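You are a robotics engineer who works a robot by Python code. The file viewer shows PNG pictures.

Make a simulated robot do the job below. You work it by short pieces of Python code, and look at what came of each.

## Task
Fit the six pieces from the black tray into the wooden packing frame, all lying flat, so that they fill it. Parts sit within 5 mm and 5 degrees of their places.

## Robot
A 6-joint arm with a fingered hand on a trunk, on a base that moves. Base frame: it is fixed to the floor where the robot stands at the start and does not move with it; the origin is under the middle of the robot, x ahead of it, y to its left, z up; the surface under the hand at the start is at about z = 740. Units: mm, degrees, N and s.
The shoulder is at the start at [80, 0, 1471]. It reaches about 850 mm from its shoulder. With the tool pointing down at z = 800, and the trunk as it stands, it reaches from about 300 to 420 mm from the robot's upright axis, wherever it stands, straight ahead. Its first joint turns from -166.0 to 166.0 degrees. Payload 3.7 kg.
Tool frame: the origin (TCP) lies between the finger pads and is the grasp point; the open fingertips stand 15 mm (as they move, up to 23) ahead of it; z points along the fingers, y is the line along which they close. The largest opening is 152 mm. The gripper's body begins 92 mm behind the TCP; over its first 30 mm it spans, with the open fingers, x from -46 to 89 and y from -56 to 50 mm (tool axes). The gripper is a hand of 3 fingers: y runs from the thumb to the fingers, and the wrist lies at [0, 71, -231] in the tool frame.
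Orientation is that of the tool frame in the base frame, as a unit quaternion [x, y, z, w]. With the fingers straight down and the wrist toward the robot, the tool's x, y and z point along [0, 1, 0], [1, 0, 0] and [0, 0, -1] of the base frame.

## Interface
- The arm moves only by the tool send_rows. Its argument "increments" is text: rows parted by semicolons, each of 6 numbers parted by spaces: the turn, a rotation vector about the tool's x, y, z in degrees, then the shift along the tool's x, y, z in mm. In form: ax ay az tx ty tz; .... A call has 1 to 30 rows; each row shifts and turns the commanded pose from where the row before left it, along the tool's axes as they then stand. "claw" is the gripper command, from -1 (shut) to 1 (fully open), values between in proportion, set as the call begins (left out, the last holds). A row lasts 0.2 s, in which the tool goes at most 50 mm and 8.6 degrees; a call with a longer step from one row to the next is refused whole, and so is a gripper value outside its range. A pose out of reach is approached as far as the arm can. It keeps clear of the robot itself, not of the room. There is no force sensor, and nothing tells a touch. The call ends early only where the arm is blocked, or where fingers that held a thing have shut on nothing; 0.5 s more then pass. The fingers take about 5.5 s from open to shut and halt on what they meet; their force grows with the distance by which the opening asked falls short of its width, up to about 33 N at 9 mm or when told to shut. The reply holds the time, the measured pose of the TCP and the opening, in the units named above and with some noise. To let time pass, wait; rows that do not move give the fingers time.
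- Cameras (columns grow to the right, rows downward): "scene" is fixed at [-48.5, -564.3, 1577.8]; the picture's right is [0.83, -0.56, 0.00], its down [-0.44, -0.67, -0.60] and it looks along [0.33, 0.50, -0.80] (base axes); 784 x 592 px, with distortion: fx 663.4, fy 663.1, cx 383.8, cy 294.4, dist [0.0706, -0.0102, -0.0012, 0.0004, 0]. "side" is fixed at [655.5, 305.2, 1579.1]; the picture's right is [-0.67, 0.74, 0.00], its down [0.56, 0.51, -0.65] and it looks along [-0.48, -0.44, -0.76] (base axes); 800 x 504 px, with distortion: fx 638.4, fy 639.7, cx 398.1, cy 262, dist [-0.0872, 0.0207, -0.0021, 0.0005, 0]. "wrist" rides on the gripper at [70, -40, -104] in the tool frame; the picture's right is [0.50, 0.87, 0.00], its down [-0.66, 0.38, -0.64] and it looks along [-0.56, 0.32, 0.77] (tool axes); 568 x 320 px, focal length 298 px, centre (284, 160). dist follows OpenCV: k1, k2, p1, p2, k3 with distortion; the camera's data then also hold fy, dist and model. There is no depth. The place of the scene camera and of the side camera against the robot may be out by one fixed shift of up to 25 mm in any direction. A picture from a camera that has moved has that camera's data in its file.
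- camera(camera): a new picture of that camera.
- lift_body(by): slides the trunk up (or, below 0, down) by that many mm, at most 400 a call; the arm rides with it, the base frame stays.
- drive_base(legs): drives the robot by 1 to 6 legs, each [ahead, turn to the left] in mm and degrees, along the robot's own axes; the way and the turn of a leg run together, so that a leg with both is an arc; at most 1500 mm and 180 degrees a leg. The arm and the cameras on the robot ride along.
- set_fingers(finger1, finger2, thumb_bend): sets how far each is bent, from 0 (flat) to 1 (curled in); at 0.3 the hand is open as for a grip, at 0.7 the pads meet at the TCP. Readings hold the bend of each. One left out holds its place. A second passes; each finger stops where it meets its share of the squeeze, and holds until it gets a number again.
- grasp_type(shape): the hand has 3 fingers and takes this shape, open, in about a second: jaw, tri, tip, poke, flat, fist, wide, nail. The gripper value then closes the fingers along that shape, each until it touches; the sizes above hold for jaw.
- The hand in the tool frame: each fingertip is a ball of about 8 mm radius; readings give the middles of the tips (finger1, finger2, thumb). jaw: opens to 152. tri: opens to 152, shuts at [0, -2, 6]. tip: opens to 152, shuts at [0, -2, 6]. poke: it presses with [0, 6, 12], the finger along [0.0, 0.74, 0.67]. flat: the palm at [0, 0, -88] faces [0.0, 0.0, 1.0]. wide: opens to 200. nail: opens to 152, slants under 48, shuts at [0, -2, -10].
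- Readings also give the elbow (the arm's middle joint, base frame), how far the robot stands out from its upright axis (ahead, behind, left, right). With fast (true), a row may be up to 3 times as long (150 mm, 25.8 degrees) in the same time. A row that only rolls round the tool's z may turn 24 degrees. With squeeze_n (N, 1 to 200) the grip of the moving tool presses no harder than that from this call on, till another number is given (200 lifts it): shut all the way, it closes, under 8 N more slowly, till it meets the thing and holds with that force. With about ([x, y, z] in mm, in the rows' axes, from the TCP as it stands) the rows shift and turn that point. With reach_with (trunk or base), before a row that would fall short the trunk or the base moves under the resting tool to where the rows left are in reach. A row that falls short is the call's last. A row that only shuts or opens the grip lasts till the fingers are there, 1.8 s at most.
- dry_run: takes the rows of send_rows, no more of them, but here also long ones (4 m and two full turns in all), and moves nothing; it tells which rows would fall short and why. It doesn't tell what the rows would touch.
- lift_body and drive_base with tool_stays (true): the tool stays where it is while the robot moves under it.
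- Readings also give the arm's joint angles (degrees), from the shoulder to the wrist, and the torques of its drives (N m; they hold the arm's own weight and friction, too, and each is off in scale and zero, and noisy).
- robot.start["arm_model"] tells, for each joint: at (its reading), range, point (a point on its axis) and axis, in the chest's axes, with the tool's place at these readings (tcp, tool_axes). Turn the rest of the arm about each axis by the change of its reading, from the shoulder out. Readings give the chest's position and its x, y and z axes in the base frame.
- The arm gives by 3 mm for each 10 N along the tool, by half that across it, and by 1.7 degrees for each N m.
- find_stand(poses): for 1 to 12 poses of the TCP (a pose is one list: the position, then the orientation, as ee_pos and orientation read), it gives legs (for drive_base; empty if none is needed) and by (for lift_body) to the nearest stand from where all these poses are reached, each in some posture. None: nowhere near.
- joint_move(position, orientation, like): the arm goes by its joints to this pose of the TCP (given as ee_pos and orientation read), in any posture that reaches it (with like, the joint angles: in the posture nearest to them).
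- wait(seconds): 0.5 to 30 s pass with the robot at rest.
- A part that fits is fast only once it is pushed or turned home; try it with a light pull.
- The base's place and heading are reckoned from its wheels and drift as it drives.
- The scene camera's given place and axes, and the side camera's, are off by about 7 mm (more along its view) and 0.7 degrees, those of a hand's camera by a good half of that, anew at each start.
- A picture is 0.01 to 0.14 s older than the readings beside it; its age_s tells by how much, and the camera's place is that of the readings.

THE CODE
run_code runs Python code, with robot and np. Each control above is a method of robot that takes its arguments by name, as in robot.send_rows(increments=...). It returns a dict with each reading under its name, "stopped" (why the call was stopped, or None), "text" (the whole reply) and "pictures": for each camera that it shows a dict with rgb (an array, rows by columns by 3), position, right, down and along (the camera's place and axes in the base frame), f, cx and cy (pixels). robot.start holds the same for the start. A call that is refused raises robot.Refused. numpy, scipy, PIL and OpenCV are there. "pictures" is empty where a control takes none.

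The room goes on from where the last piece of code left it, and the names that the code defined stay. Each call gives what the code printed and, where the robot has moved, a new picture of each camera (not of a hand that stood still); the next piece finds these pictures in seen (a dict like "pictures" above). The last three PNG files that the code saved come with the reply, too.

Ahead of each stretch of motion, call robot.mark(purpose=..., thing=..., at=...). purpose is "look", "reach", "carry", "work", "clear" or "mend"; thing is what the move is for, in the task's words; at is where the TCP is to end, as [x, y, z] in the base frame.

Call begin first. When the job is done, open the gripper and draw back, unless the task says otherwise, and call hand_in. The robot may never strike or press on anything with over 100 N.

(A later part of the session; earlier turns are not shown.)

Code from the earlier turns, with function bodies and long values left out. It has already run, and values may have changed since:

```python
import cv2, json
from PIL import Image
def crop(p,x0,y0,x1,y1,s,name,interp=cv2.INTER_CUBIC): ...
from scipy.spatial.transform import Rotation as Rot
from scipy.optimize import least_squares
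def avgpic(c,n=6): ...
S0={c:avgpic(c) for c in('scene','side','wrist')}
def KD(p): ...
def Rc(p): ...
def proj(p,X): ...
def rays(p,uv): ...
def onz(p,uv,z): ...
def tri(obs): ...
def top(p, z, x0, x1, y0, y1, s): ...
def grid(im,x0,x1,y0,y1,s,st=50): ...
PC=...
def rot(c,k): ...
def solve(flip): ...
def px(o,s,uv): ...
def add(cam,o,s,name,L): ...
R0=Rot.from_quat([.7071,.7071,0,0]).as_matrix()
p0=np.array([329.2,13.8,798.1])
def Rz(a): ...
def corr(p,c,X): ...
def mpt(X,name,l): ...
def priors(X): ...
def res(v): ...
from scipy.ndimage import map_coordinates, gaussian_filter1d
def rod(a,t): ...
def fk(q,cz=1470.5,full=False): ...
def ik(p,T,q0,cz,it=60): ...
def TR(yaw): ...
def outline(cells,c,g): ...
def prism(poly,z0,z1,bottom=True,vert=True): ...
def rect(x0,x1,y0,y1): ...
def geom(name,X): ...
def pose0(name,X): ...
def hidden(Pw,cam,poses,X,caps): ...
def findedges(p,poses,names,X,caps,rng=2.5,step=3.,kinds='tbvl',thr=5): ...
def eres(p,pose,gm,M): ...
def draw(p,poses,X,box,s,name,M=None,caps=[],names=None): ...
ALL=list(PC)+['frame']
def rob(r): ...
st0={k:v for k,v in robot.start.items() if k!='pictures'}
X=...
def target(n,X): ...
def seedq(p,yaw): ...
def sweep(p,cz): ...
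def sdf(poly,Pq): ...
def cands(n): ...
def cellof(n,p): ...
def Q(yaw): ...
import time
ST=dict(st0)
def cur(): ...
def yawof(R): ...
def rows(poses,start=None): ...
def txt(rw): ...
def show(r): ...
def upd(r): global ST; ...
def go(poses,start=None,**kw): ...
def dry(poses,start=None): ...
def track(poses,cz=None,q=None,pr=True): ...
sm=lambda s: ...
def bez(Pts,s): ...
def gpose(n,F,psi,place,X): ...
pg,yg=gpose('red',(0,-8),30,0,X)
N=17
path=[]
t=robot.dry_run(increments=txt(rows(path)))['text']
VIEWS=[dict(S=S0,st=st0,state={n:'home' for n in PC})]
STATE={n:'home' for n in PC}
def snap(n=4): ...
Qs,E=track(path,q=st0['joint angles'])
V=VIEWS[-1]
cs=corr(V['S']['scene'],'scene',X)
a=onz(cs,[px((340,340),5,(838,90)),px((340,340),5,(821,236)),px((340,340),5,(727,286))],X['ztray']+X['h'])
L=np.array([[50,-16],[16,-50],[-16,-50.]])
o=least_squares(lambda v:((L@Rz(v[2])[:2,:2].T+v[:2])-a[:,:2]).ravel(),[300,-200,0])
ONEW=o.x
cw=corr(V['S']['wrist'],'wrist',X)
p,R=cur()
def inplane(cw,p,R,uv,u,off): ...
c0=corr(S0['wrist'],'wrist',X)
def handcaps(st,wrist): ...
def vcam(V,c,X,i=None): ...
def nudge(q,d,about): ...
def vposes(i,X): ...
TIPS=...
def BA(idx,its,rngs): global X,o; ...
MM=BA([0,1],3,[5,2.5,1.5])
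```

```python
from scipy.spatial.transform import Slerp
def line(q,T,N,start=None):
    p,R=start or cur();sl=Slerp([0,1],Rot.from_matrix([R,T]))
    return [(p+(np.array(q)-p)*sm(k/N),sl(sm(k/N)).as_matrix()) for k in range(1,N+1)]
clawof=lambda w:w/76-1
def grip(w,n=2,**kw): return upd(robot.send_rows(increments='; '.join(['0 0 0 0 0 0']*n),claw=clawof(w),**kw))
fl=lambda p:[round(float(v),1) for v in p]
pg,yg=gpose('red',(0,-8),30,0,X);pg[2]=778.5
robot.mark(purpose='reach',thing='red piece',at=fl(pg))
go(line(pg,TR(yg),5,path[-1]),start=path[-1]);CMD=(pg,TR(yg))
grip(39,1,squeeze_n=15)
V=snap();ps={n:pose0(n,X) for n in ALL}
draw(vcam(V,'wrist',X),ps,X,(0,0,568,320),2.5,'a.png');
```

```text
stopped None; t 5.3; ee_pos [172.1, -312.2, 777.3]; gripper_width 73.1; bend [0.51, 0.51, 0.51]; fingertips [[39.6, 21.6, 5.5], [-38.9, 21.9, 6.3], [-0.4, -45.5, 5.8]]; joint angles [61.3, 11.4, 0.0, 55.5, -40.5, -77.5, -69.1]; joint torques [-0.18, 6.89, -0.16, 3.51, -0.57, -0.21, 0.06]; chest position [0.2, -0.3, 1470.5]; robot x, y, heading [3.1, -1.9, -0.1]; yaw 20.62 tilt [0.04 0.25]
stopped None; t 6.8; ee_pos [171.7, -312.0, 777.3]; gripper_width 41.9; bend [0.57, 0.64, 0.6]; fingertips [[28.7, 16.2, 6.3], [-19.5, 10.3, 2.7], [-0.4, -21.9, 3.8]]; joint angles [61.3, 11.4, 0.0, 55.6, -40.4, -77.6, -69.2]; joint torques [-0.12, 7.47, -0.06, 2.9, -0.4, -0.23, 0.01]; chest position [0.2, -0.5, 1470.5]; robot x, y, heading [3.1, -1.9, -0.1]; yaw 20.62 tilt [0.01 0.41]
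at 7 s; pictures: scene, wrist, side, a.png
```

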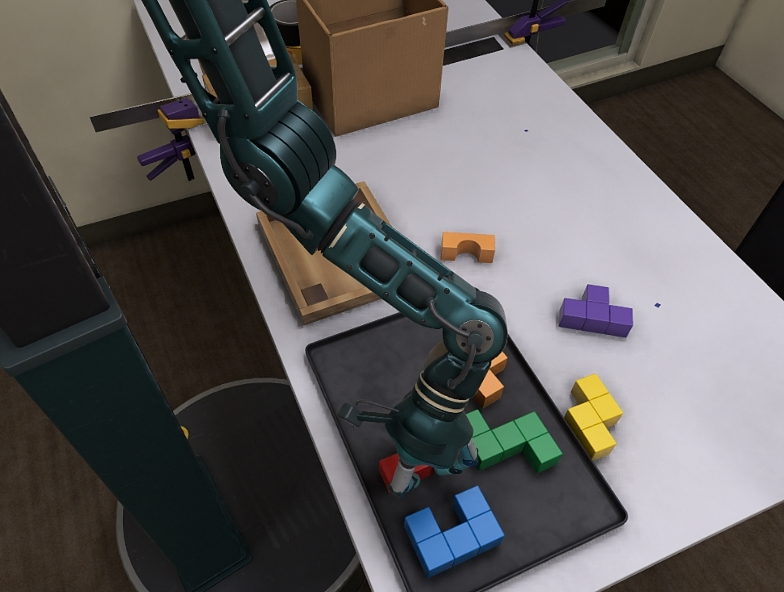

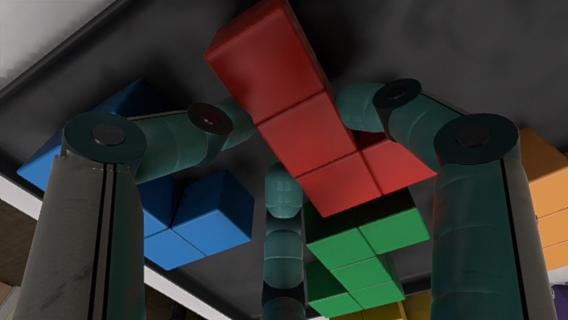

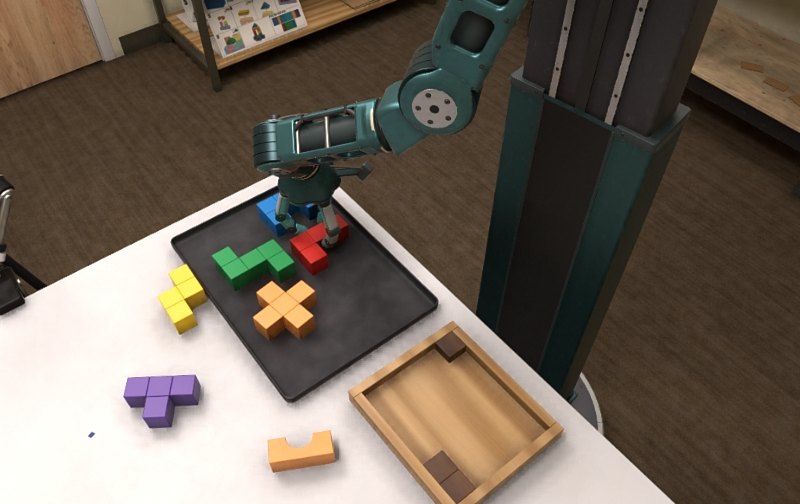

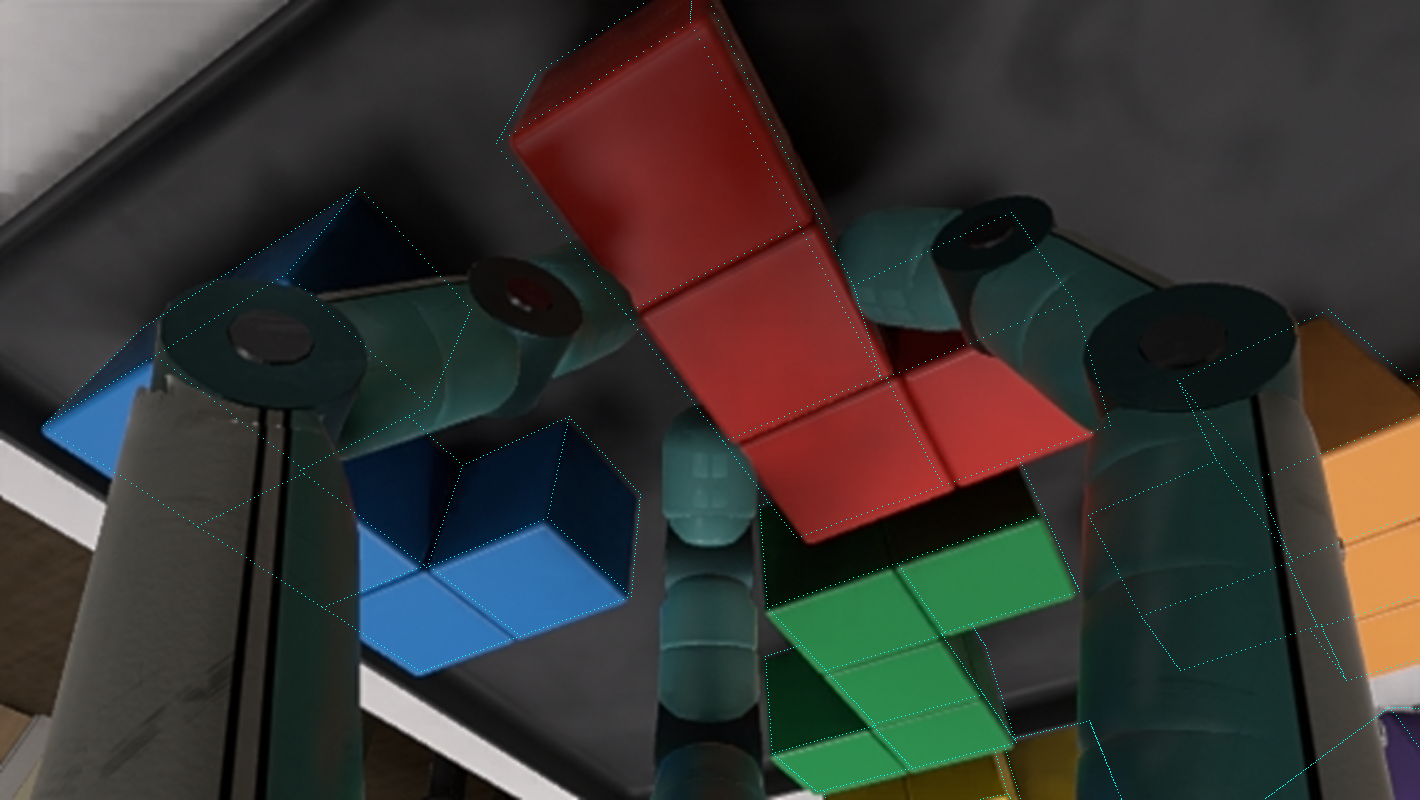

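```python
WP={n:pose0(n,X) for n in ALL}   # present poses in the base frame
def mv(ps,d): 
    D=Rot.from_rotvec(np.radians(d[3:])).as_matrix();c=ps[1]+ps[0]@[0,0,32.];return D@ps[0],c+d[:3]-D@ps[0]@[0,0,32.]
def fit(V,free,ps,rngs=(8,4,2,1.5),cams=('scene','side','wrist'),static=None,pr=True,sig=(.5,.15)):
    # free: name -> 'all' or 'flat'
    ps=dict(ps);about=np.array(V['st']['ee_pos']);dn=np.zeros(6);G={n:geom(n,X) for n in ps};C0={c:vcam(V,c,X) for c in cams}
    names=list(free);static=[n for n in (ps if static is None else static) if n not in free]
    for rg in rngs:
        C=dict(C0)
        if 'wrist' in C: C['wrist']=nudge(C0['wrist'],dn,about)
        MM={c:findedges(C[c],ps,names+(static if c=='wrist' else []),X,handcaps(V['st'],c=='wrist'),rng=rg if c=='wrist' else max(1.3,rg/3),step=4 if c=='wrist' else 2.5,thr=3.5) for c in cams}
        def un(v): return {**ps,**{n:mv(ps[n],v[6+6*i:12+6*i]*([1]*6 if free[n]=='all' else [1,1,0,0,0,1])) for i,n in enumerate(names)}}
        def f(v):
            Cc=dict(C0);P2=un(v)
            if 'wrist' in C: Cc['wrist']=nudge(C0['wrist'],v[:6],about)
            r=[rob(eres(Cc[c],P2[n],G[n],M)*M[:,6]/((.3 if c=='wrist' else .2)*max(1,rg/2)))*.5 for c in cams for n,M in MM[c].items()]
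            return np.r_[np.concatenate(r),v[:3]/sig[0],v[3:6]/sig[1],v[6:]/5]
        o=least_squares(f,np.r_[dn,np.zeros(6*len(names))],max_nfev=20);ps=un(o.x);dn=o.x[:6]
    if 'wrist' in C: C['wrist']=nudge(C0['wrist'],dn,about)
    sd=np.sqrt(np.diag(np.linalg.pinv(o.jac.T@o.jac)))
    if pr:
        print('hand nudge',dn.round(2))
        for i,n in enumerate(names):
            R,t=ps[n];print(n,'pos',t.round(2),'yaw %.2f'%np.degrees(np.arctan2(R[1,0],R[0,0])),'tilt',np.degrees(R[:2,2]).round(2),'sd',sd[6+6*i:12+6*i].round(2))
        for c in cams: print('  ',c,{n:(len(M),round(float(np.median(np.abs(eres(C[c],ps[n],G[n],M)))),2)) for n,M in MM[c].items()})
    return ps,dn,C,MM
def tipsin(n,ps,dn=np.zeros(6)):
    p,R=cur();L=[(p+dn[:3]+R@t-ps[n][1])@ps[n][0] for t in ST['fingertips']];print('tips in piece',np.round(L,1).tolist(),'dist',sdf(outline(PC[n],34,1),np.array(L)[:,:2]).round(1))
ps,dn,C,MM=fit(V,{'red':'all'},WP);tipsin('red',ps,dn)
p,R=cur()
im=draw(C['wrist'],ps,X,(150,0,450,260),4,None,MM['wrist'],handcaps(ST,1))
for t in ST['fingertips']:
    w=p+R@t;u=(proj(C['wrist'],w)[0]-[150,0]+.5)*4;cv2.circle(im,tuple(u.astype(int).tolist()),int(8*298/((w-C['wrist']['position'])@C['wrist']['along'])*4),(255,255,0),1)
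Image.fromarray(im).save('a.png')
crop(V['S']['side'],265,180,365,285,9,'b.png')
```

```text
hand nudge [-0.16  1.14 -0.65  0.13  0.16  0.07]
red pos [ 173.77 -301.5   747.03] yaw -9.06 tilt [-0.43  0.7 ] sd [0.09 0.11 0.14 0.23 0.14 0.11]
   scene {'red': (28, 0.42)}
   side {'red': (77, 0.14)}
   wrist {'red': (192, 0.35), 'orange': (29, 0.33), 'green': (115, 0.17), 'blue': (128, 0.22)}
tips in piece [[-0.7, 23.1, 23.8], [18.1, -21.7, 26.4], [-19.3, -21.0, 25.7]] dist [7.1 5.7 5. ]
at 7 s; pictures: a.png, b.png
```

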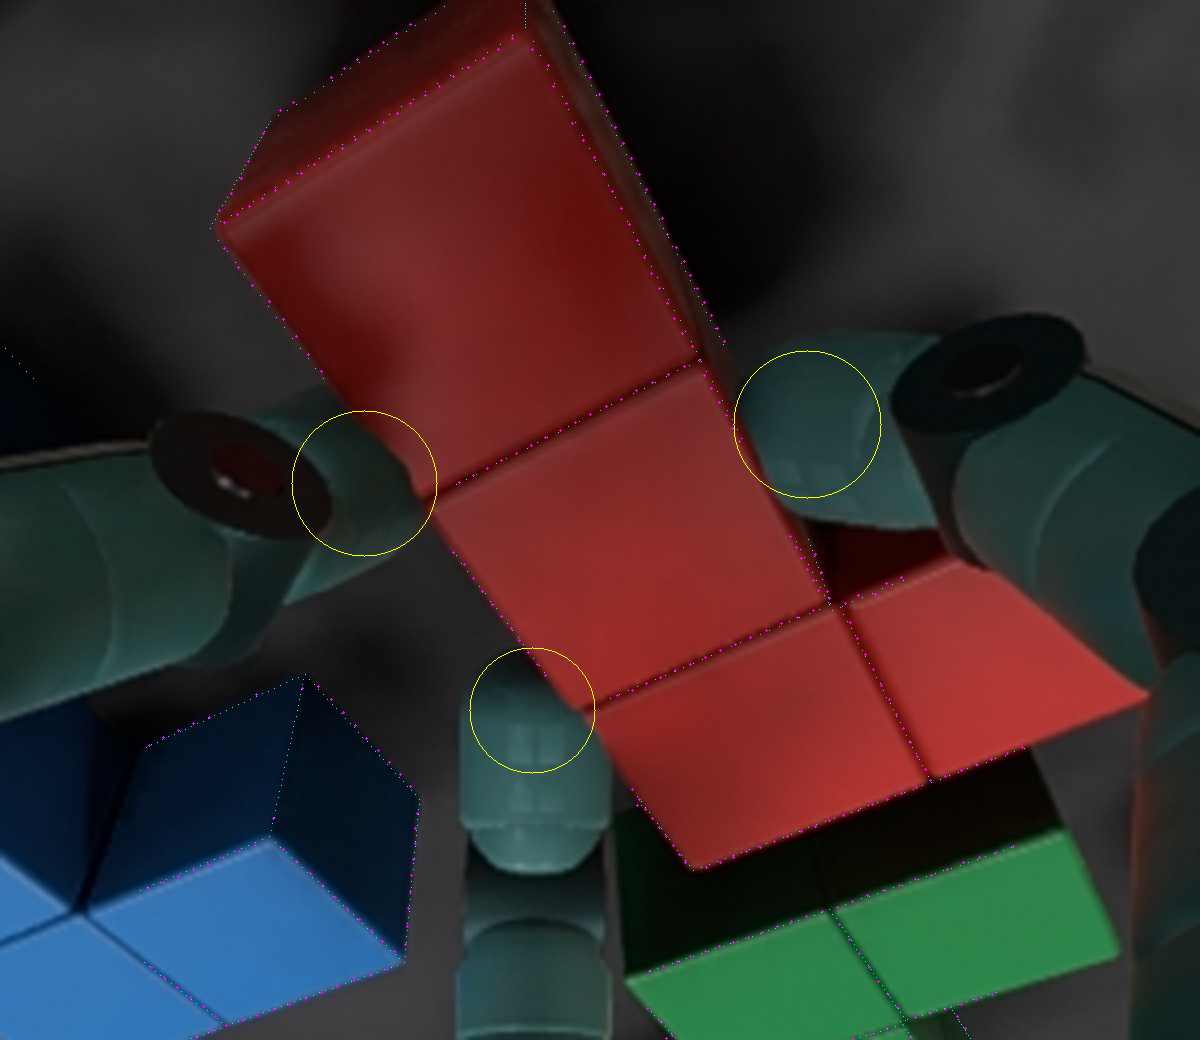

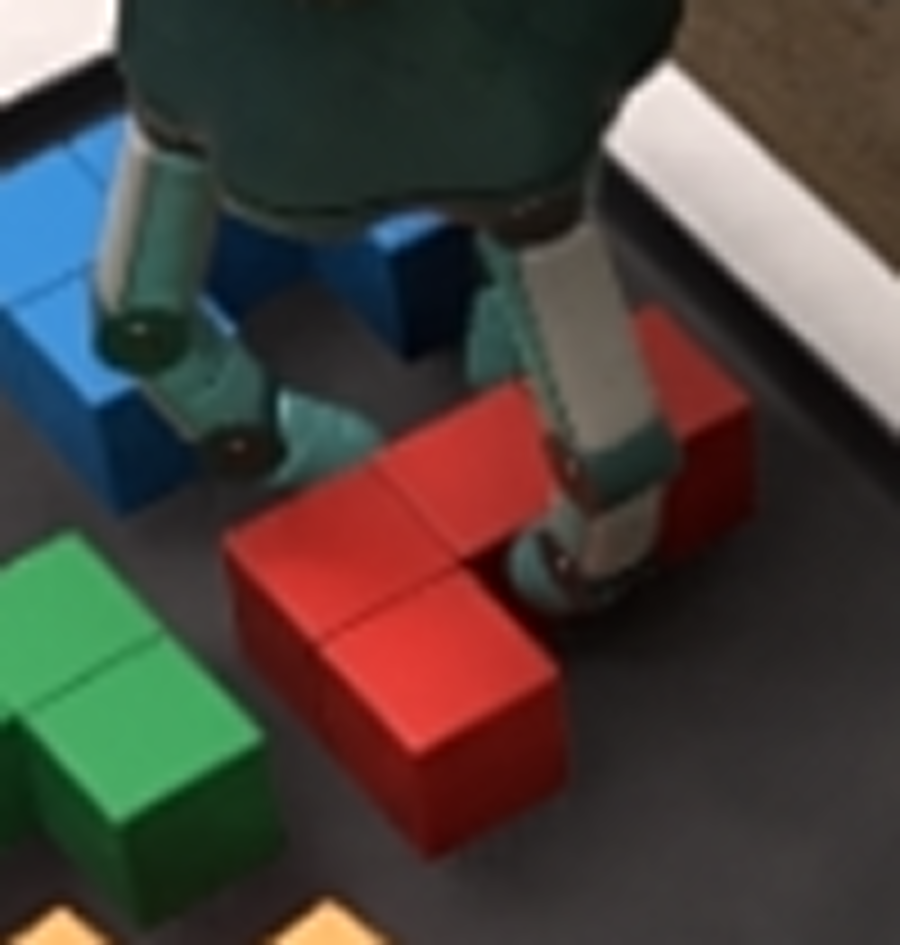

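```python
_geom_old=geom
def geom(name,X):
    A,B,K,Bx=_geom_old(name,X);N1=np.zeros_like(A);N2=np.zeros_like(A)
    if name!='frame':
        poly=outline(PC[name],X['c'],X['g'])
        for k in range(len(poly)):
            d=poly[(k+1)%len(poly)]-poly[k];d=d/np.linalg.norm(d);e=poly[k]-poly[k-1];e=e/np.linalg.norm(e)
            N1[3*k:3*k+2,:2]=[d[1],-d[0]];N2[3*k,2]=1;N2[3*k+1,2]=-1
            if e[0]*d[1]-e[1]*d[0]>0: N1[3*k+2,:2]=[d[1],-d[0]];N2[3*k+2,:2]=[e[1],-e[0]]
        A[3*len(poly):,2]-=X['ld'];B[3*len(poly):,2]-=X['ld']
    return A,B,K,Bx,N1,N2,X['rho']
def epts(p,pose,gm,ei,ss):
    A,B,K,_,N1,N2,rho=gm;R,t=pose;D=(B-A)[ei];Pl=A[ei]+D*ss[:,None];v=(p['position']-t)@R-Pl;n1,n2=N1[ei],N2[ei];s=n1+n2
    sil=((v*n1).sum(1)>0)!=((v*n2).sum(1)>0);m=np.cross(D,v);m/=np.linalg.norm(m,axis=1)[:,None];m*=np.sign((m*s).sum(1))[:,None]
    m=np.where(sil[:,None],m,s*.7071);return (Pl+rho*(m-s))@R.T+t,sil|(np.abs(s).sum(1)==0)
from scipy.ndimage import spline_filter
def findedges(p,poses,names,X,caps,rng=2.5,step=3.,kinds='tbvl',thr=5):
    im=p['rgbf'] if 'rgbf' in p else p['rgb'].astype(np.float32);H,W=im.shape[:2];out={};SP=[spline_filter(im[...,ch],3) for ch in range(3)]
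    for n in names:
        gm=geom(n,X);A,B,K=gm[:3];R,t=poses[n];ei=[];ss=[]
        for k in range(len(A)):
            if K[k] not in kinds: continue
            ab=np.array([R@A[k]+t,R@B[k]+t])
            if ((ab-p['position'])@p['along']).max()<20: continue
            u=proj(p,ab);L=min(np.linalg.norm(u[1]-u[0]),500);m=int((L-4)/step)
            if m<1: continue
            ss+=list((2+(np.arange(m)+.5)*(L-4)/m)/L);ei+=[k]*m
        if not ei: continue
        ei=np.array(ei);ss=np.array(ss);Ps=(A[ei]+(B-A)[ei]*ss[:,None])@R.T+t;Pw,sil=epts(p,poses[n],gm,ei,ss)
        D=(B-A)[ei]@R.T;D/=np.linalg.norm(D,axis=1)[:,None]
        u=proj(p,Pw);tv=proj(p,Pw+D*.2)-u;tv/=np.linalg.norm(tv,axis=1)[:,None];nv=np.c_[-tv[:,1],tv[:,0]]
        ok=((Pw-p['position'])@p['along']>20)&(u[:,0]>5)&(u[:,0]<W-6)&(u[:,1]>5)&(u[:,1]<H-6)&~hidden(Ps,p['position'],poses,X,caps)
        ei,ss,u,tv,nv,sil=ei[ok],ss[ok],u[ok],tv[ok],nv[ok],sil[ok]
        if not len(ei): continue
        o=np.arange(-rng-3,rng+3.01,.25)
        G=u[:,None,None]+nv[:,None,None]*o[None,:,None,None]+tv[:,None,None]*np.linspace(-step/2,step/2,5)[None,None,:,None]*.8
        pr=np.stack([map_coordinates(SP[ch],[G[...,1],G[...,0]],order=3,mode='mirror',prefilter=False).mean(2) for ch in range(3)],-1)
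        Y=pr@[.3,.59,.11];F=np.concatenate([Y[...,None],.35*(pr-Y[...,None])],-1)
        g1=np.linalg.norm(gaussian_filter1d(F,2,axis=1,order=1),axis=2)*4;g2=gaussian_filter1d(Y,2.5,axis=1,order=2,truncate=6)*16
        rows=[]
        for k in range(len(ei)):
            kd=K[ei[k]];g=g2[k] if kd=='l' else g1[k]
            pk=[i for i in range(12,len(o)-12) if g[i]>=g[i-1] and g[i]>g[i+1] and g[i]>thr]
            if not pk: continue
            i=max(pk,key=lambda i:g[i]*np.exp(-.5*(o[i]/(rng*.7))**2))
            d=o[i]+.25*.5*(g[i-1]-g[i+1])/(g[i-1]-2*g[i]+g[i+1])
            rows.append([ei[k],ss[k],*(u[k]+nv[k]*d),*nv[k],min(1,g[i]/14)*(.5 if kd=='b' else 1)*(1 if sil[k] else (.3 if W<600 else .7)),0 if kd=='l' else (Y[k,i+9]-Y[k,i-9])/(Y[k,i+9]+Y[k,i-9]+1)])
        if rows: out[n]=np.array(rows)
    return out
def eres(p,pose,gm,M):
    Pw,_=epts(p,pose,gm,M[:,0].astype(int),M[:,1])
    return ((proj(p,Pw)-M[:,2:4])*M[:,4:6]).sum(1)-p.get('beta',0)*M[:,7]
_corr_old=corr
def corr(p,c,X):
    q=_corr_old(p,c,X);q['beta']=X['beta.'+c];return q
X.update({'rho':1.,'ld':.4,'beta.scene':0.,'beta.side':0.,'beta.wrist':0.,'g':.6})
RED2=ps['red']
for k in range(6): X[f'v2.{k}']=0.;X[f'r2.{k}']=0.
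def vposes(i,X):
    ps={n:pose0(n,X) for n in ALL}
    if i==0: ps['orange']=(Rz(X['o0.a']),np.array([X['o0.x'],X['o0.y'],X['ztray']]))
    if i==2: ps['red']=mv(RED2,np.array([X[f'r2.{k}'] for k in range(6)]))
    return ps
t0=time.time();MM=BA([0,1,2],2,[2.5,1.5]);print(time.time()-t0)
```

```text
c 34.02 0.07 | g 0.91 0.08 | h 33.19 0.28 | zt 742.09 0.67 | ztray 745.9 0.66 | fa 85.89 0.15 | fb 103.01 0.17 | fw 13.37 0.06 | fh 27.6 0.31 | ff 10.11 0.35 | orange.x 315.08 0.47 | orange.y -230.09 0.47 | orange.a -0.64 0.22 | green.x 288.93 0.48 | green.y -340.3 0.48 | green.a -8.39 0.13 | red.x 173.02 0.5 | red.y -304.6 0.5 | red.a -9.56 0.15 | blue.x 155.04 0.55 | blue.y -412.28 0.56 | blue.a -9.55 0.13 | yellow.x 429.19 0.55 | yellow.y -377.84 0.55 | yellow.a -10.93 0.16 | purple.x 533.77 0.58 | purple.y -255.47 0.58 | purple.a -44.32 0.18 | frame.x 273.93 0.6 | frame.y 79.67 0.64 | frame.a -9.49 0.08 | scene.0 -0.2 2.94 | scene.1 -2.0 3.33 | scene.2 -4.9 3.55 | scene.3 0.21 0.07 | scene.4 0.37 0.07 | scene.5 -0.88 0.08 | side.0 1.19 2.94 | side.1 -0.11 3.33 | side.2 7.66 3.62 | side.3 -0.07 0.06 | side.4 -0.18 0.07 | side.5 0.07 0.07 | wrist.0 -2.31 0.47 | wrist.1 0.95 0.44 | wrist.2 -1.76 0.69 | wrist.3 0.05 0.08 | wrist.4 0.34 0.1 | wrist.5 -0.37 0.09 | sh.0 -16.87 3.04 | sh.1 3.44 3.09 | sh.2 5.79 3.76 | bg 0.81 0.13 | bh 28.27 0.4 | o0.x 317.32 0.47 | o0.y -164.21 0.5 | o0.a -1.65 0.21 | v0.0 0.2 0.37 | v0.1 -0.35 0.38 | v0.2 0.05 0.29 | v0.3 -0.1 0.09 | v0.4 -0.02 0.1 | v0.5 0.0 0.08 | v1.0 -0.04 0.29 | v1.1 -0.19 0.3 | v1.2 0.37 0.28 | v1.3 0.04 0.09 | v1.4 -0.02 0.08 | v1.5 0.04 0.08 | rho 0.17 0.32 | ld -94623.05 0.0 | beta.scene -0.01 0.07 | beta.side 0.25 0.07 | beta.wrist 0.45 0.12 | v2.0 -0.14 0.29 | r2.0 -0.03 0.5 | v2.1 0.53 0.3 | r2.1 -0.23 0.5 | v2.2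 -0.45 0.27 | r2.2 0.07 0.71 | v2.3 0.08 0.09 | r2.3 -0.78 0.33 | v2.4 0.07 0.08 | r2.4 0.54 0.3 | v2.5 0.09 0.09 | r2.5 -0.33 0.18 | 
 0 scene {'orange': (101, 0.11), 'green': (121, 0.07), 'red': (110, 0.09), 'blue': (146, 0.13), 'yellow': (95, 0.06), 'purple': (93, 0.13), 'frame': (360, 0.12)}
 0 side {'orange': (32, 0.1), 'green': (86, 0.05), 'red': (78, 0.07), 'blue': (87, 0.06), 'yellow': (78, 0.14), 'purple': (99, 0.21), 'frame': (387, 0.11)}
 0 wrist {'orange': (55, 0.45), 'purple': (3, 0.45), 'frame': (255, 0.08)}
 1 scene {'orange': (15, 0.19), 'green': (90, 0.07), 'red': (36, 0.06), 'blue': (149, 0.1), 'yellow': (95, 0.05), 'purple': (93, 0.11), 'frame': (114, 0.11)}
 1 side {'orange': (88, 0.1), 'green': (82, 0.05), 'red': (65, 0.08), 'blue': (51, 0.06), 'yellow': (78, 0.14), 'purple': (99, 0.2), 'frame': (509, 0.09)}
 1 wrist {'orange': (4, 0.27), 'green': (88, 0.12), 'red': (101, 0.37), 'blue': (68, 0.09), 'yellow': (35, 0.18)}
 2 scene {'orange': (8, 0.14), 'green': (91, 0.07), 'red': (23, 0.19), 'blue': (148, 0.11), 'yellow': (95, 0.06), 'purple': (93, 0.12), 'frame': (106, 0.1)}
 2 side {'orange': (88, 0.1), 'green': (84, 0.05), 'red': (51, 0.1), 'blue': (38, 0.09), 'yellow': (78, 0.14), 'purple': (99, 0.2), 'frame': (510, 0.09)}
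 2 wrist {'orange': (9, 0.42), 'green': (53, 0.09), 'red': (96, 0.26), 'blue': (75, 0.15)}21.275052785873413
at 7 s; pictures: none, as the robot has not moved
```

```python
X['ld']=.4;X['rho']=1.
def BA(idx,its,rngs,fixed=()):
    global X,o
    keys=[k for k in X if k not in fixed]
    for it in range(its):
        X0=dict(X)
        MM={(i,c):findedges(vcam(VIEWS[i],c,X,i),vposes(i,X),list(vposes(i,X)),X,handcaps(VIEWS[i]['st'],c=='wrist'),rng=rngs[it] if c=='wrist' else 1.3,step=3 if c!='wrist' else 6,thr=4) for i in idx for c in('scene','side','wrist')}
        un=lambda v:{**X0,**{k:X0[k]+d for k,d in zip(keys,v)}}
        def f(v):
            X=un(v);r=[v/5];G={n:geom(n,X) for n in ALL};PS={i:vposes(i,X) for i in idx};C={k:vcam(VIEWS[k[0]],k[1],X,k[0]) for k in MM}
            for (i,c),m in MM.items():
                for n,M in m.items(): r.append(rob(eres(C[i,c],PS[i][n],G[n],M)*M[:,6]/(.3 if c=='wrist' else .2))*(.5 if c=='wrist' else .5/len(idx)**.5))
            for i,c,t,uv,s in TIPS:
                if i not in idx: continue
                st=VIEWS[i]['st'];d=np.array([X[f'v{i}.{k}'] for k in range(6)])
                r.append((proj(C[i,c],np.array(st['ee_pos'])+d[:3]+Rot.from_quat(st['orientation']).as_matrix()@t)[0]-uv)/s)
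            r.append([X[k]/(.4 if int(k[-1])<3 else .12) for k in keys if k[0]=='v'])
            return np.r_[np.concatenate(r),priors(X)]
        o=least_squares(f,np.zeros(len(keys)),max_nfev=10);X=un(o.x)
    sd=np.sqrt(np.diag(np.linalg.pinv(o.jac.T@o.jac)))
    for k,s in zip(keys,sd): print(k,round(X[k],2),round(s,2),end=' | ')
    for (i,c),m in MM.items():
        if c=='wrist' or i==idx[-1]: print('\n',i,c,{n:(len(M),round(float(np.median(np.abs(eres(vcam(VIEWS[i],c,X,i),vposes(i,X)[n],geom(n,X),M)))),2)) for n,M in m.items()},end='')
    print();return MM
MM=BA([0,1,2],2,[2.5,1.5])
WP=vposes(2,X)
ps,dn,C,M2=fit(V,{'red':'all'},WP,rngs=(2,1.5));tipsin('red',ps,dn)
draw(C['wrist'],ps,X,(190,0,350,140),8,'a.png',M2['wrist'],handcaps(ST,1));
```

```text
c 34.04 0.06 | g 0.91 0.08 | h 33.29 0.27 | zt 742.03 0.65 | ztray 745.82 0.64 | fa 85.89 0.14 | fb 103.01 0.16 | fw 13.36 0.05 | fh 27.66 0.31 | ff 10.15 0.35 | orange.x 315.1 0.45 | orange.y -230.08 0.45 | orange.a -0.64 0.21 | green.x 288.95 0.46 | green.y -340.31 0.46 | green.a -8.39 0.13 | red.x 173.0 0.48 | red.y -304.6 0.48 | red.a -9.6 0.15 | blue.x 155.05 0.53 | blue.y -412.29 0.54 | blue.a -9.55 0.13 | yellow.x 429.22 0.53 | yellow.y -377.84 0.53 | yellow.a -10.93 0.15 | purple.x 533.79 0.56 | purple.y -255.48 0.56 | purple.a -44.33 0.17 | frame.x 273.93 0.58 | frame.y 79.66 0.61 | frame.a -9.49 0.08 | scene.0 -0.2 2.21 | scene.1 -2.06 2.27 | scene.2 -4.9 2.36 | scene.3 0.21 0.06 | scene.4 0.37 0.06 | scene.5 -0.89 0.07 | side.0 1.19 2.23 | side.1 -0.11 2.25 | side.2 7.74 2.42 | side.3 -0.07 0.06 | side.4 -0.18 0.07 | side.5 0.07 0.07 | wrist.0 -2.33 0.46 | wrist.1 0.95 0.43 | wrist.2 -1.77 0.65 | wrist.3 0.05 0.08 | wrist.4 0.35 0.1 | wrist.5 -0.37 0.09 | sh.0 -16.83 2.14 | sh.1 3.48 2.16 | sh.2 5.85 2.48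 | bg 0.79 0.13 | bh 28.32 0.39 | o0.x 317.33 0.45 | o0.y -164.22 0.48 | o0.a -1.64 0.21 | v0.0 0.2 0.37 | v0.1 -0.35 0.37 | v0.2 0.04 0.29 | v0.3 -0.11 0.09 | v0.4 -0.02 0.1 | v0.5 -0.0 0.08 | v1.0 -0.04 0.28 | v1.1 -0.21 0.29 | v1.2 0.37 0.28 | v1.3 0.05 0.09 | v1.4 -0.02 0.08 | v1.5 0.04 0.08 | rho 0.27 0.32 | ld 0.4 5.0 | beta.scene 0.01 0.07 | beta.side 0.26 0.07 | beta.wrist 0.45 0.12 | v2.0 -0.14 0.29 | r2.0 -0.02 0.48 | v2.1 0.55 0.29 | r2.1 -0.33 0.48 | v2.2 -0.44 0.27 | r2.2 -0.08 0.69 | v2.3 0.07 0.09 | r2.3 -0.55 0.33 | v2.4 0.07 0.08 | r2.4 0.47 0.29 | v2.5 0.09 0.09 | r2.5 -0.28 0.18 | 
 0 wrist {'orange': (55, 0.47), 'purple': (3, 0.44), 'frame': (255, 0.08)}
 1 wrist {'orange': (4, 0.31), 'green': (87, 0.13), 'red': (102, 0.4), 'blue': (68, 0.1), 'yellow': (35, 0.18)}
 2 scene {'orange': (8, 0.13), 'green': (91, 0.07), 'red': (23, 0.2), 'blue': (148, 0.11), 'yellow': (92, 0.05), 'purple': (93, 0.12), 'frame': (105, 0.1)}
 2 side {'orange': (89, 0.11), 'green': (85, 0.05), 'red': (51, 0.11), 'blue': (39, 0.09), 'yellow': (77, 0.13), 'purple': (100, 0.2), 'frame': (510, 0.09)}
 2 wrist {'orange': (11, 0.46), 'green': (53, 0.1), 'red': (98, 0.26), 'blue': (75, 0.14)}
hand nudge [-0.15  0.56 -0.48  0.06  0.06  0.09]
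red pos [ 173.42 -302.14  746.98] yaw -9.35 tilt [0.06 1.41] sd [0.11 0.12 0.17 0.24 0.19 0.11]
   scene {'red': (27, 0.17)}
   side {'red': (67, 0.11)}
   wrist {'red': (148, 0.27), 'orange': (19, 0.44), 'green': (87, 0.12), 'blue': (120, 0.14), 'yellow': (2, 0.64)}
tips in piece [[-0.6, 22.9, 24.3], [18.4, -21.9, 26.5], [-19.0, -21.4, 25.5]] dist [6.9 5.9 5.4]
Traceback (most recent call last):
  File "code17", line 29, in <module>
    draw(C['wrist'],ps,X,(190,0,350,140),8,'a.png',M2['wrist'],handcaps(ST,1));
    ~~~~^^^^^^^^^^^^^^^^^^^^^^^^^^^^^^^^^^^^^^^^^^^^^^^^^^^^^^^^^^^^^^^^^^^^^^
  File "code5", line 136, in draw
    R,t=poses[n];A,B,K,_=geom(n,X)
                 ^^^^^^^
ValueError: too many values to unpack (expected 4)
at 7 s; pictures: none, as the robot has not moved
```

```python
X['ld']=0.
def draw(p,poses,X,box,s,name,M=None,caps=[],names=None):
    x0,y0,x1,y1=box;im=cv2.resize(np.ascontiguousarray(p['rgb'][y0:y1,x0:x1]),None,fx=s,fy=s,interpolation=cv2.INTER_CUBIC)
    for n in (poses if names is None else names):
        R,t=poses[n];A,B=geom(n,X)[:2]
        Pw=np.concatenate([np.linspace(a,b,int(np.linalg.norm(b-a)/1.2)+2) for a,b in zip(A,B)])@R.T+t
        Pw=Pw[~hidden(Pw,p['position'],poses,X,caps)&((Pw-p['position'])@p['along']>20)]
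        if not len(Pw): continue
        for u in (proj(p,Pw)-[x0,y0]+.5)*s-.5:
            if 0<=u[0]<im.shape[1]-1 and 0<=u[1]<im.shape[0]-1: im[int(round(u[1])),int(round(u[0]))]=(0,255,255)
        if M and n in M:
            for u in (M[n][:,2:4]-[x0,y0]+.5)*s-.5: cv2.circle(im,(int(round(u[0])),int(round(u[1]))),1,(255,0,255),-1)
    if name: Image.fromarray(im).save(name)
    return im
MM=BA([0,1,2],2,[2.5,1.5],fixed=('ld',))
WP=vposes(2,X)
ps,dn,C,M2=fit(V,{'red':'all'},WP,rngs=(2,1.5));WP=ps
def inhand(n,ps,dn):
    p,R=cur();R=Rot.from_rotvec(np.radians(dn[3:])).as_matrix()@R;p=p+dn[:3];return R.T@ps[n][0],R.T@(ps[n][1]-p)
def tcpfor(H,Rp,tp): 
    R=Rp@H[0].T;return tp-R@H[1],R
def heldpose(H,pR=None):
    p,R=pR or cur();return R@H[0],p+R@H[1]
def surf(n):
    A,B=geom(n,X)[:2];return np.concatenate([np.linspace(a,b,int(np.linalg.norm(b-a)/4)+2) for a,b in zip(A,B)])
def boxdist(Pw,skip=()):
    best=(1e9,None)
    for m,(R,t) in WP.items():
        if m in skip: continue
        o=(Pw-t)@R
        for lo,hi in geom(m,X)[3]:
            d=np.linalg.norm(np.maximum(np.maximum(lo-o,o-hi),0),axis=1).min()
            if d<best[0]: best=(d,m)
    return best
def clear(path,n=None,H=None,r=None):
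    out=[];tp=np.array(ST['fingertips']) if r is None else np.array([[.866*r,.5*r,6],[-.866*r,.5*r,6],[0,-r,6]])
    for p,R in path:
        if n: Rp,t=heldpose(H,(p,R));d,m=boxdist(surf(n)@Rp.T+t,[n])
        else: d,m=boxdist(tp@R.T+p);d-=8
        out.append('%.0f%s'%(d,m[0]))
    print('clearance',' '.join(out))
def travel(a,b,dyaw,via=None,zmid=None,N=24,up=.22,t0=.12,t1=1.,tilt=0,tw=50,down=.3,ypow=1.):
    # rise from a, swing over to b, and sink to it; dyaw only picks the way round
    (pa,Ra),(pb,Rb)=a,b;ya=yawof(Ra);dy=dyaw+((yawof(Rb)-ya-dyaw+180)%360-180);zm=max(pa[2],pb[2]) if zmid is None else zmid
    ea=Rot.from_matrix(TR(ya).T@Ra).as_rotvec();eb=Rot.from_matrix(TR(ya+dy).T@Rb).as_rotvec();out=[]
    for k in range(1,N+1):
        u=k/N;w=np.clip((u-t0)/(t1-t0),0,1);s=sm(w);q=bez([pa,pb] if via is None else [pa,[*via,0],pb],s)
        q[2]=pa[2]+(zm-pa[2])*sm(u/up)+(pb[2]-zm)*sm((u-1+down)/down)
        y=ya+dy*(.6*s+.4*w)**ypow;az=np.arctan2(q[1],q[0]-80);rel=(y-np.degrees(az)+180)%360-180
        tl=np.radians(tilt)*np.exp(-(rel/tw)**2)*sm(w*4)*sm((1-w)*4)
        out.append((q,Rot.from_rotvec(tl*np.array([np.sin(az),-np.cos(az),0])).as_matrix()@TR(y)@Rot.from_rotvec(ea+(eb-ea)*s).as_matrix()))
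    return out
H=inhand('red',ps,dn);at,tt=target('red',X)
hov=tcpfor(H,Rz(at),tt+[0,0,27]);print(hov[0],yawof(hov[1]))
path=travel(cur(),hov,-90,via=(375,-130),zmid=826,N=30,up=.22,t0=.12,tilt=13,tw=60)
track(path);clear(path,'red',H);dry(path)
```

```text
c 34.04 0.06 | g 0.92 0.06 | h 33.2 0.23 | zt 742.08 0.64 | ztray 745.85 0.63 | fa 85.91 0.14 | fb 103.02 0.16 | fw 13.36 0.05 | fh 27.6 0.3 | ff 10.1 0.34 | orange.x 315.09 0.45 | orange.y -230.11 0.45 | orange.a -0.66 0.21 | green.x 288.95 0.46 | green.y -340.31 0.46 | green.a -8.4 0.12 | red.x 173.06 0.47 | red.y -304.63 0.47 | red.a -9.51 0.14 | blue.x 155.09 0.52 | blue.y -412.32 0.53 | blue.a -9.49 0.11 | yellow.x 429.23 0.52 | yellow.y -377.82 0.52 | yellow.a -10.93 0.15 | purple.x 533.78 0.55 | purple.y -255.41 0.56 | purple.a -44.35 0.17 | frame.x 273.92 0.58 | frame.y 79.65 0.61 | frame.a -9.49 0.08 | scene.0 -0.51 2.2 | scene.1 -1.79 2.26 | scene.2 -4.86 2.35 | scene.3 0.24 0.06 | scene.4 0.39 0.06 | scene.5 -0.9 0.07 | side.0 0.94 2.22 | side.1 -0.05 2.24 | side.2 7.34 2.41 | side.3 -0.08 0.05 | side.4 -0.17 0.07 | side.5 0.07 0.07 | wrist.0 -2.31 0.46 | wrist.1 0.98 0.43 | wrist.2 -1.79 0.65 | wrist.3 0.06 0.08 | wrist.4 0.34 0.09 | wrist.5 -0.38 0.09 | sh.0 -17.07 2.14 | sh.1 3.28 2.15 | sh.2 5.65 2.47 | bg 0.81 0.12 | bh 28.26 0.38 | o0.x 317.35 0.45 | o0.y -164.23 0.47 | o0.a -1.64 0.21 | v0.0 0.19 0.37 | v0.1 -0.35 0.37 | v0.2 0.03 0.29 | v0.3 -0.11 0.09 | v0.4 -0.02 0.1 | v0.5 -0.0 0.08 | v1.0 -0.05 0.28 | v1.1 -0.21 0.29 | v1.2 0.38 0.27 | v1.3 0.06 0.09 | v1.4 -0.01 0.08 | v1.5 0.05 0.08 | rho 0.16 0.2 | beta.scene -0.01 0.07 | beta.side 0.25 0.06 | beta.wrist 0.48 0.11 | v2.0 -0.12 0.28 | r2.0 -0.07 0.48 | v2.1 0.56 0.29 | r2.1 -0.38 0.48 | v2.2 -0.44 0.26 | r2.2 -0.24 0.66 | v2.3 0.06 0.09 | r2.3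 -0.49 0.29 | v2.4 0.07 0.08 | r2.4 0.17 0.19 | v2.5 0.09 0.08 | r2.5 -0.14 0.17 | 
 0 wrist {'orange': (64, 0.38), 'purple': (3, 0.44), 'frame': (255, 0.08)}
 1 wrist {'orange': (4, 0.34), 'green': (105, 0.09), 'red': (125, 0.2), 'blue': (80, 0.09), 'yellow': (41, 0.22)}
 2 scene {'orange': (8, 0.11), 'green': (112, 0.08), 'red': (22, 0.22), 'blue': (178, 0.09), 'yellow': (109, 0.07), 'purple': (107, 0.13), 'frame': (106, 0.1)}
 2 side {'orange': (106, 0.09), 'green': (100, 0.05), 'red': (58, 0.07), 'blue': (43, 0.1), 'yellow': (90, 0.12), 'purple': (116, 0.19), 'frame': (510, 0.09)}
 2 wrist {'orange': (16, 0.16), 'green': (73, 0.11), 'red': (126, 0.23), 'blue': (80, 0.16)}
hand nudge [-0.12  0.58 -0.46  0.06  0.07  0.09]
red pos [ 173.51 -302.15  746.87] yaw -9.28 tilt [-0.18  1.37] sd [0.1  0.1  0.13 0.22 0.12 0.1 ]
   scene {'red': (28, 0.19)}
   side {'red': (77, 0.07)}
   wrist {'red': (187, 0.2), 'orange': (27, 0.18), 'green': (118, 0.12), 'blue': (127, 0.15), 'yellow': (1, 0.62)}
[305.93318312 126.2761564  808.92349507] -69.5099127166946
[ 172. -312.  780.] 21 [ 61.  11.  57. -40. -78. -70.] 0.0
[ 172. -312.  788.] 21 [ 61.  10.  60. -40. -80. -71.] 0.0
[ 172. -312.  798.] 21 [ 61.   9.  64. -40. -82. -73.] 0.0
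[ 172. -312.  809.] 20 [ 61.   8.  67. -39. -85. -75.] 0.0
[ 175. -309.  819.] 18 [ 61.   8.  70. -39. -88. -74.] 0.0
[ 181. -303.  825.] 16 [ 59.   7.  72. -38. -91. -72.] 0.0
[ 190. -295.  826.] 14 [ 57.   7.  73. -37. -94. -69.] 0.0
[ 200. -285.  826.] 11 [ 55.   7.  74. -36. -97. -64.] 0.0
[ 213. -272.  826.] 7 [ 52.   6.  75. -34. -99. -59.] 0.0
[ 226. -257.  826.] 4 [  49.    5.   76.  -32. -102.  -53.] 0.0
[ 240. -240.  826.] 0 [  46.    4.   78.  -29. -105.  -46.] 0.0
[ 253. -221.  826.] -4 [  42.    3.   79.  -25. -107.  -39.] 0.0
[ 267. -200.  826.] -8 [  39.    1.   82.  -21. -109.  -32.] 0.0
[ 279. -178.  826.] -12 [  36.   -0.   84.  -16. -110.  -24.] 0.0
[ 290. -155.  826.] -16 [  32.   -2.   86.  -11. -111.  -16.] 0.0
[ 300. -131.  826.] -21 [  29.   -3.   87.   -5. -111.   -9.] 0.0
[ 308. -106.  826.] -25 [  26.   -4.   88.    1. -111.   -1.] 0.0
[315. -81. 826.] -30 [  23.   -5.   89.    6. -111.    6.] 0.0
[319. -56. 826.] -35 [  20.   -5.   89.   12. -111.   14.] 0.0
[322. -31. 826.] -39 [  16.   -5.   88.   17. -110.   22.] 0.0
[323.  -6. 826.] -43 [  12.   -5.   88.   22. -109.   30.] 0.0
[323.  17. 825.] -47 [   9.   -4.   87.   27. -107.   38.] 0.0
[322.  40. 824.] -51 [   5.   -5.   87.   30. -105.   46.] 0.0
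[319.  60. 822.] -54 [   1.   -5.   86.   33. -101.   53.] 0.0
[317.  79. 819.] -58 [ -3.  -5.  85.  35. -98.  59.] 0.0
[313.  95. 816.] -61 [ -7.  -5.  85.  37. -94.  64.] 0.0
[311. 108. 813.] -63 [ -9.  -5.  84.  38. -91.  69.] 0.0
[308. 118. 811.] -66 [-12.  -5.  84.  39. -88.  72.] 0.0
[307. 124. 810.] -68 [-13.  -5.  84.  39. -85.  75.] 0.0
[306. 126. 809.] -70 [-14.  -6.  84.  40. -84.  76.] 0.0
clearance 19g 19g 19g 18g 17g 18g 17g 16o 15o 15o 16o 16o 18o 21o 22o 28o 22f 18f 22f 26f 27f 27f 26f 23f 20f 17f 13f 11f 9f 9f
30 rows, max turn 4.8 shift 26.0 every row is in reach
fingertips at the last pose, as now bent (base frame): [[340.0, 122.0, 802.0], [293.0, 109.0, 803.0], [299.0, 147.0, 802.0]]
at 7 s; pictures: scene, wrist, side
```

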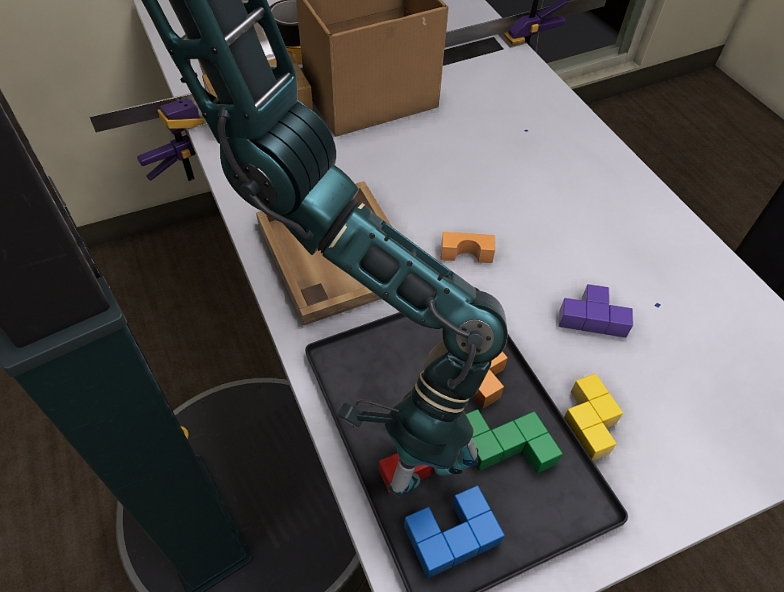

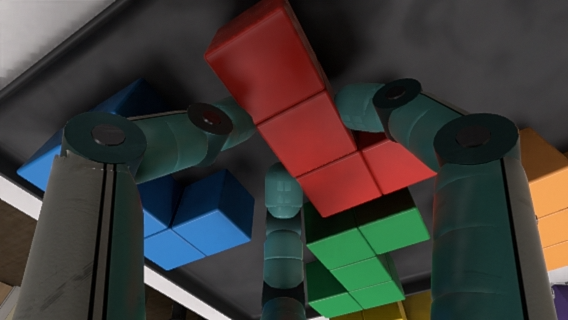

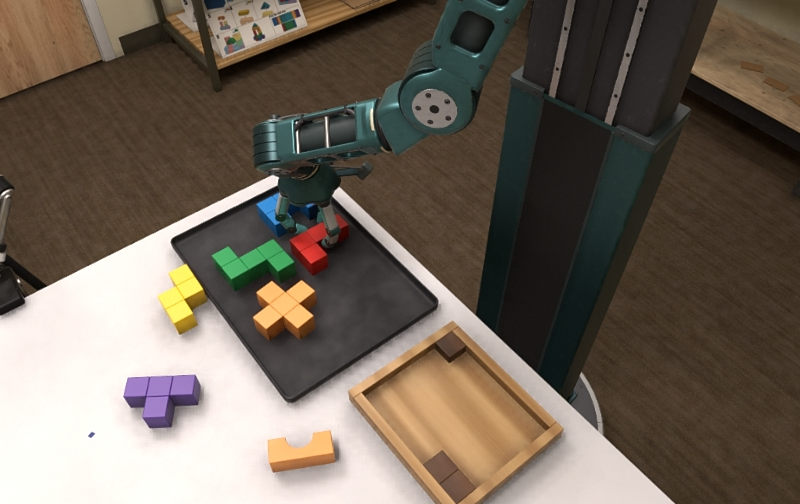

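```python
robot.mark(purpose='carry',thing='red piece',at=fl(hov[0]-[0,0,27]))
p,R=cur();go(line(p+[0,0,40],R,6))
STATE['red']='held';V=snap();WP['red']=heldpose(H)
ps,dn,C,M2=fit(V,{'red':'all'},WP);tipsin('red',ps,dn)
H2=inhand('red',ps,dn);print('slip',(H2[1]-H[1]).round(2),np.degrees(Rot.from_matrix(H2[0]@H[0].T).as_rotvec()).round(2))
draw(C['wrist'],ps,X,(120,0,480,280),3.5,'a.png',M2['wrist'],handcaps(ST,1));
```

```text
stopped None; t 8.3; ee_pos [172.7, -311.7, 818.2]; gripper_width 42.4; bend [0.57, 0.64, 0.6]; fingertips [[29.6, 17.0, 5.8], [-19.5, 10.3, 2.7], [0.3, -22.5, 2.7]]; joint angles [61.2, 7.5, 0.0, 70.7, -39.5, -86.3, -76.4]; joint torques [-0.57, 7.79, 0.06, 3.51, -0.58, -0.25, 0.03]; chest position [0.3, -0.4, 1470.5]; robot x, y, heading [3.1, -1.9, -0.1]; yaw 20.62 tilt [0.04 0.25]
hand nudge [ 0.93 -0.5   0.01  0.   -0.18  0.08]
red pos [ 173.4  -302.22  787.66] yaw -9.32 tilt [1.09 2.44] sd [0.09 0.12 0.14 0.2  0.12 0.09]
   scene {'red': (32, 0.23)}
   side {'red': (81, 0.08)}
   wrist {'red': (196, 0.25), 'orange': (34, 0.27), 'green': (96, 0.11), 'blue': (118, 0.13), 'yellow': (62, 0.18), 'purple': (3, 0.11)}
tips in piece [[1.5, 23.2, 26.0], [20.2, -22.8, 27.0], [-18.1, -22.0, 26.6]] dist [7.2 6.8 6. ]
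slip [ 1.58 -1.88  0.55] [ 1.75 -0.26  0.04]
at 8 s; pictures: scene, wrist, side, a.png
```

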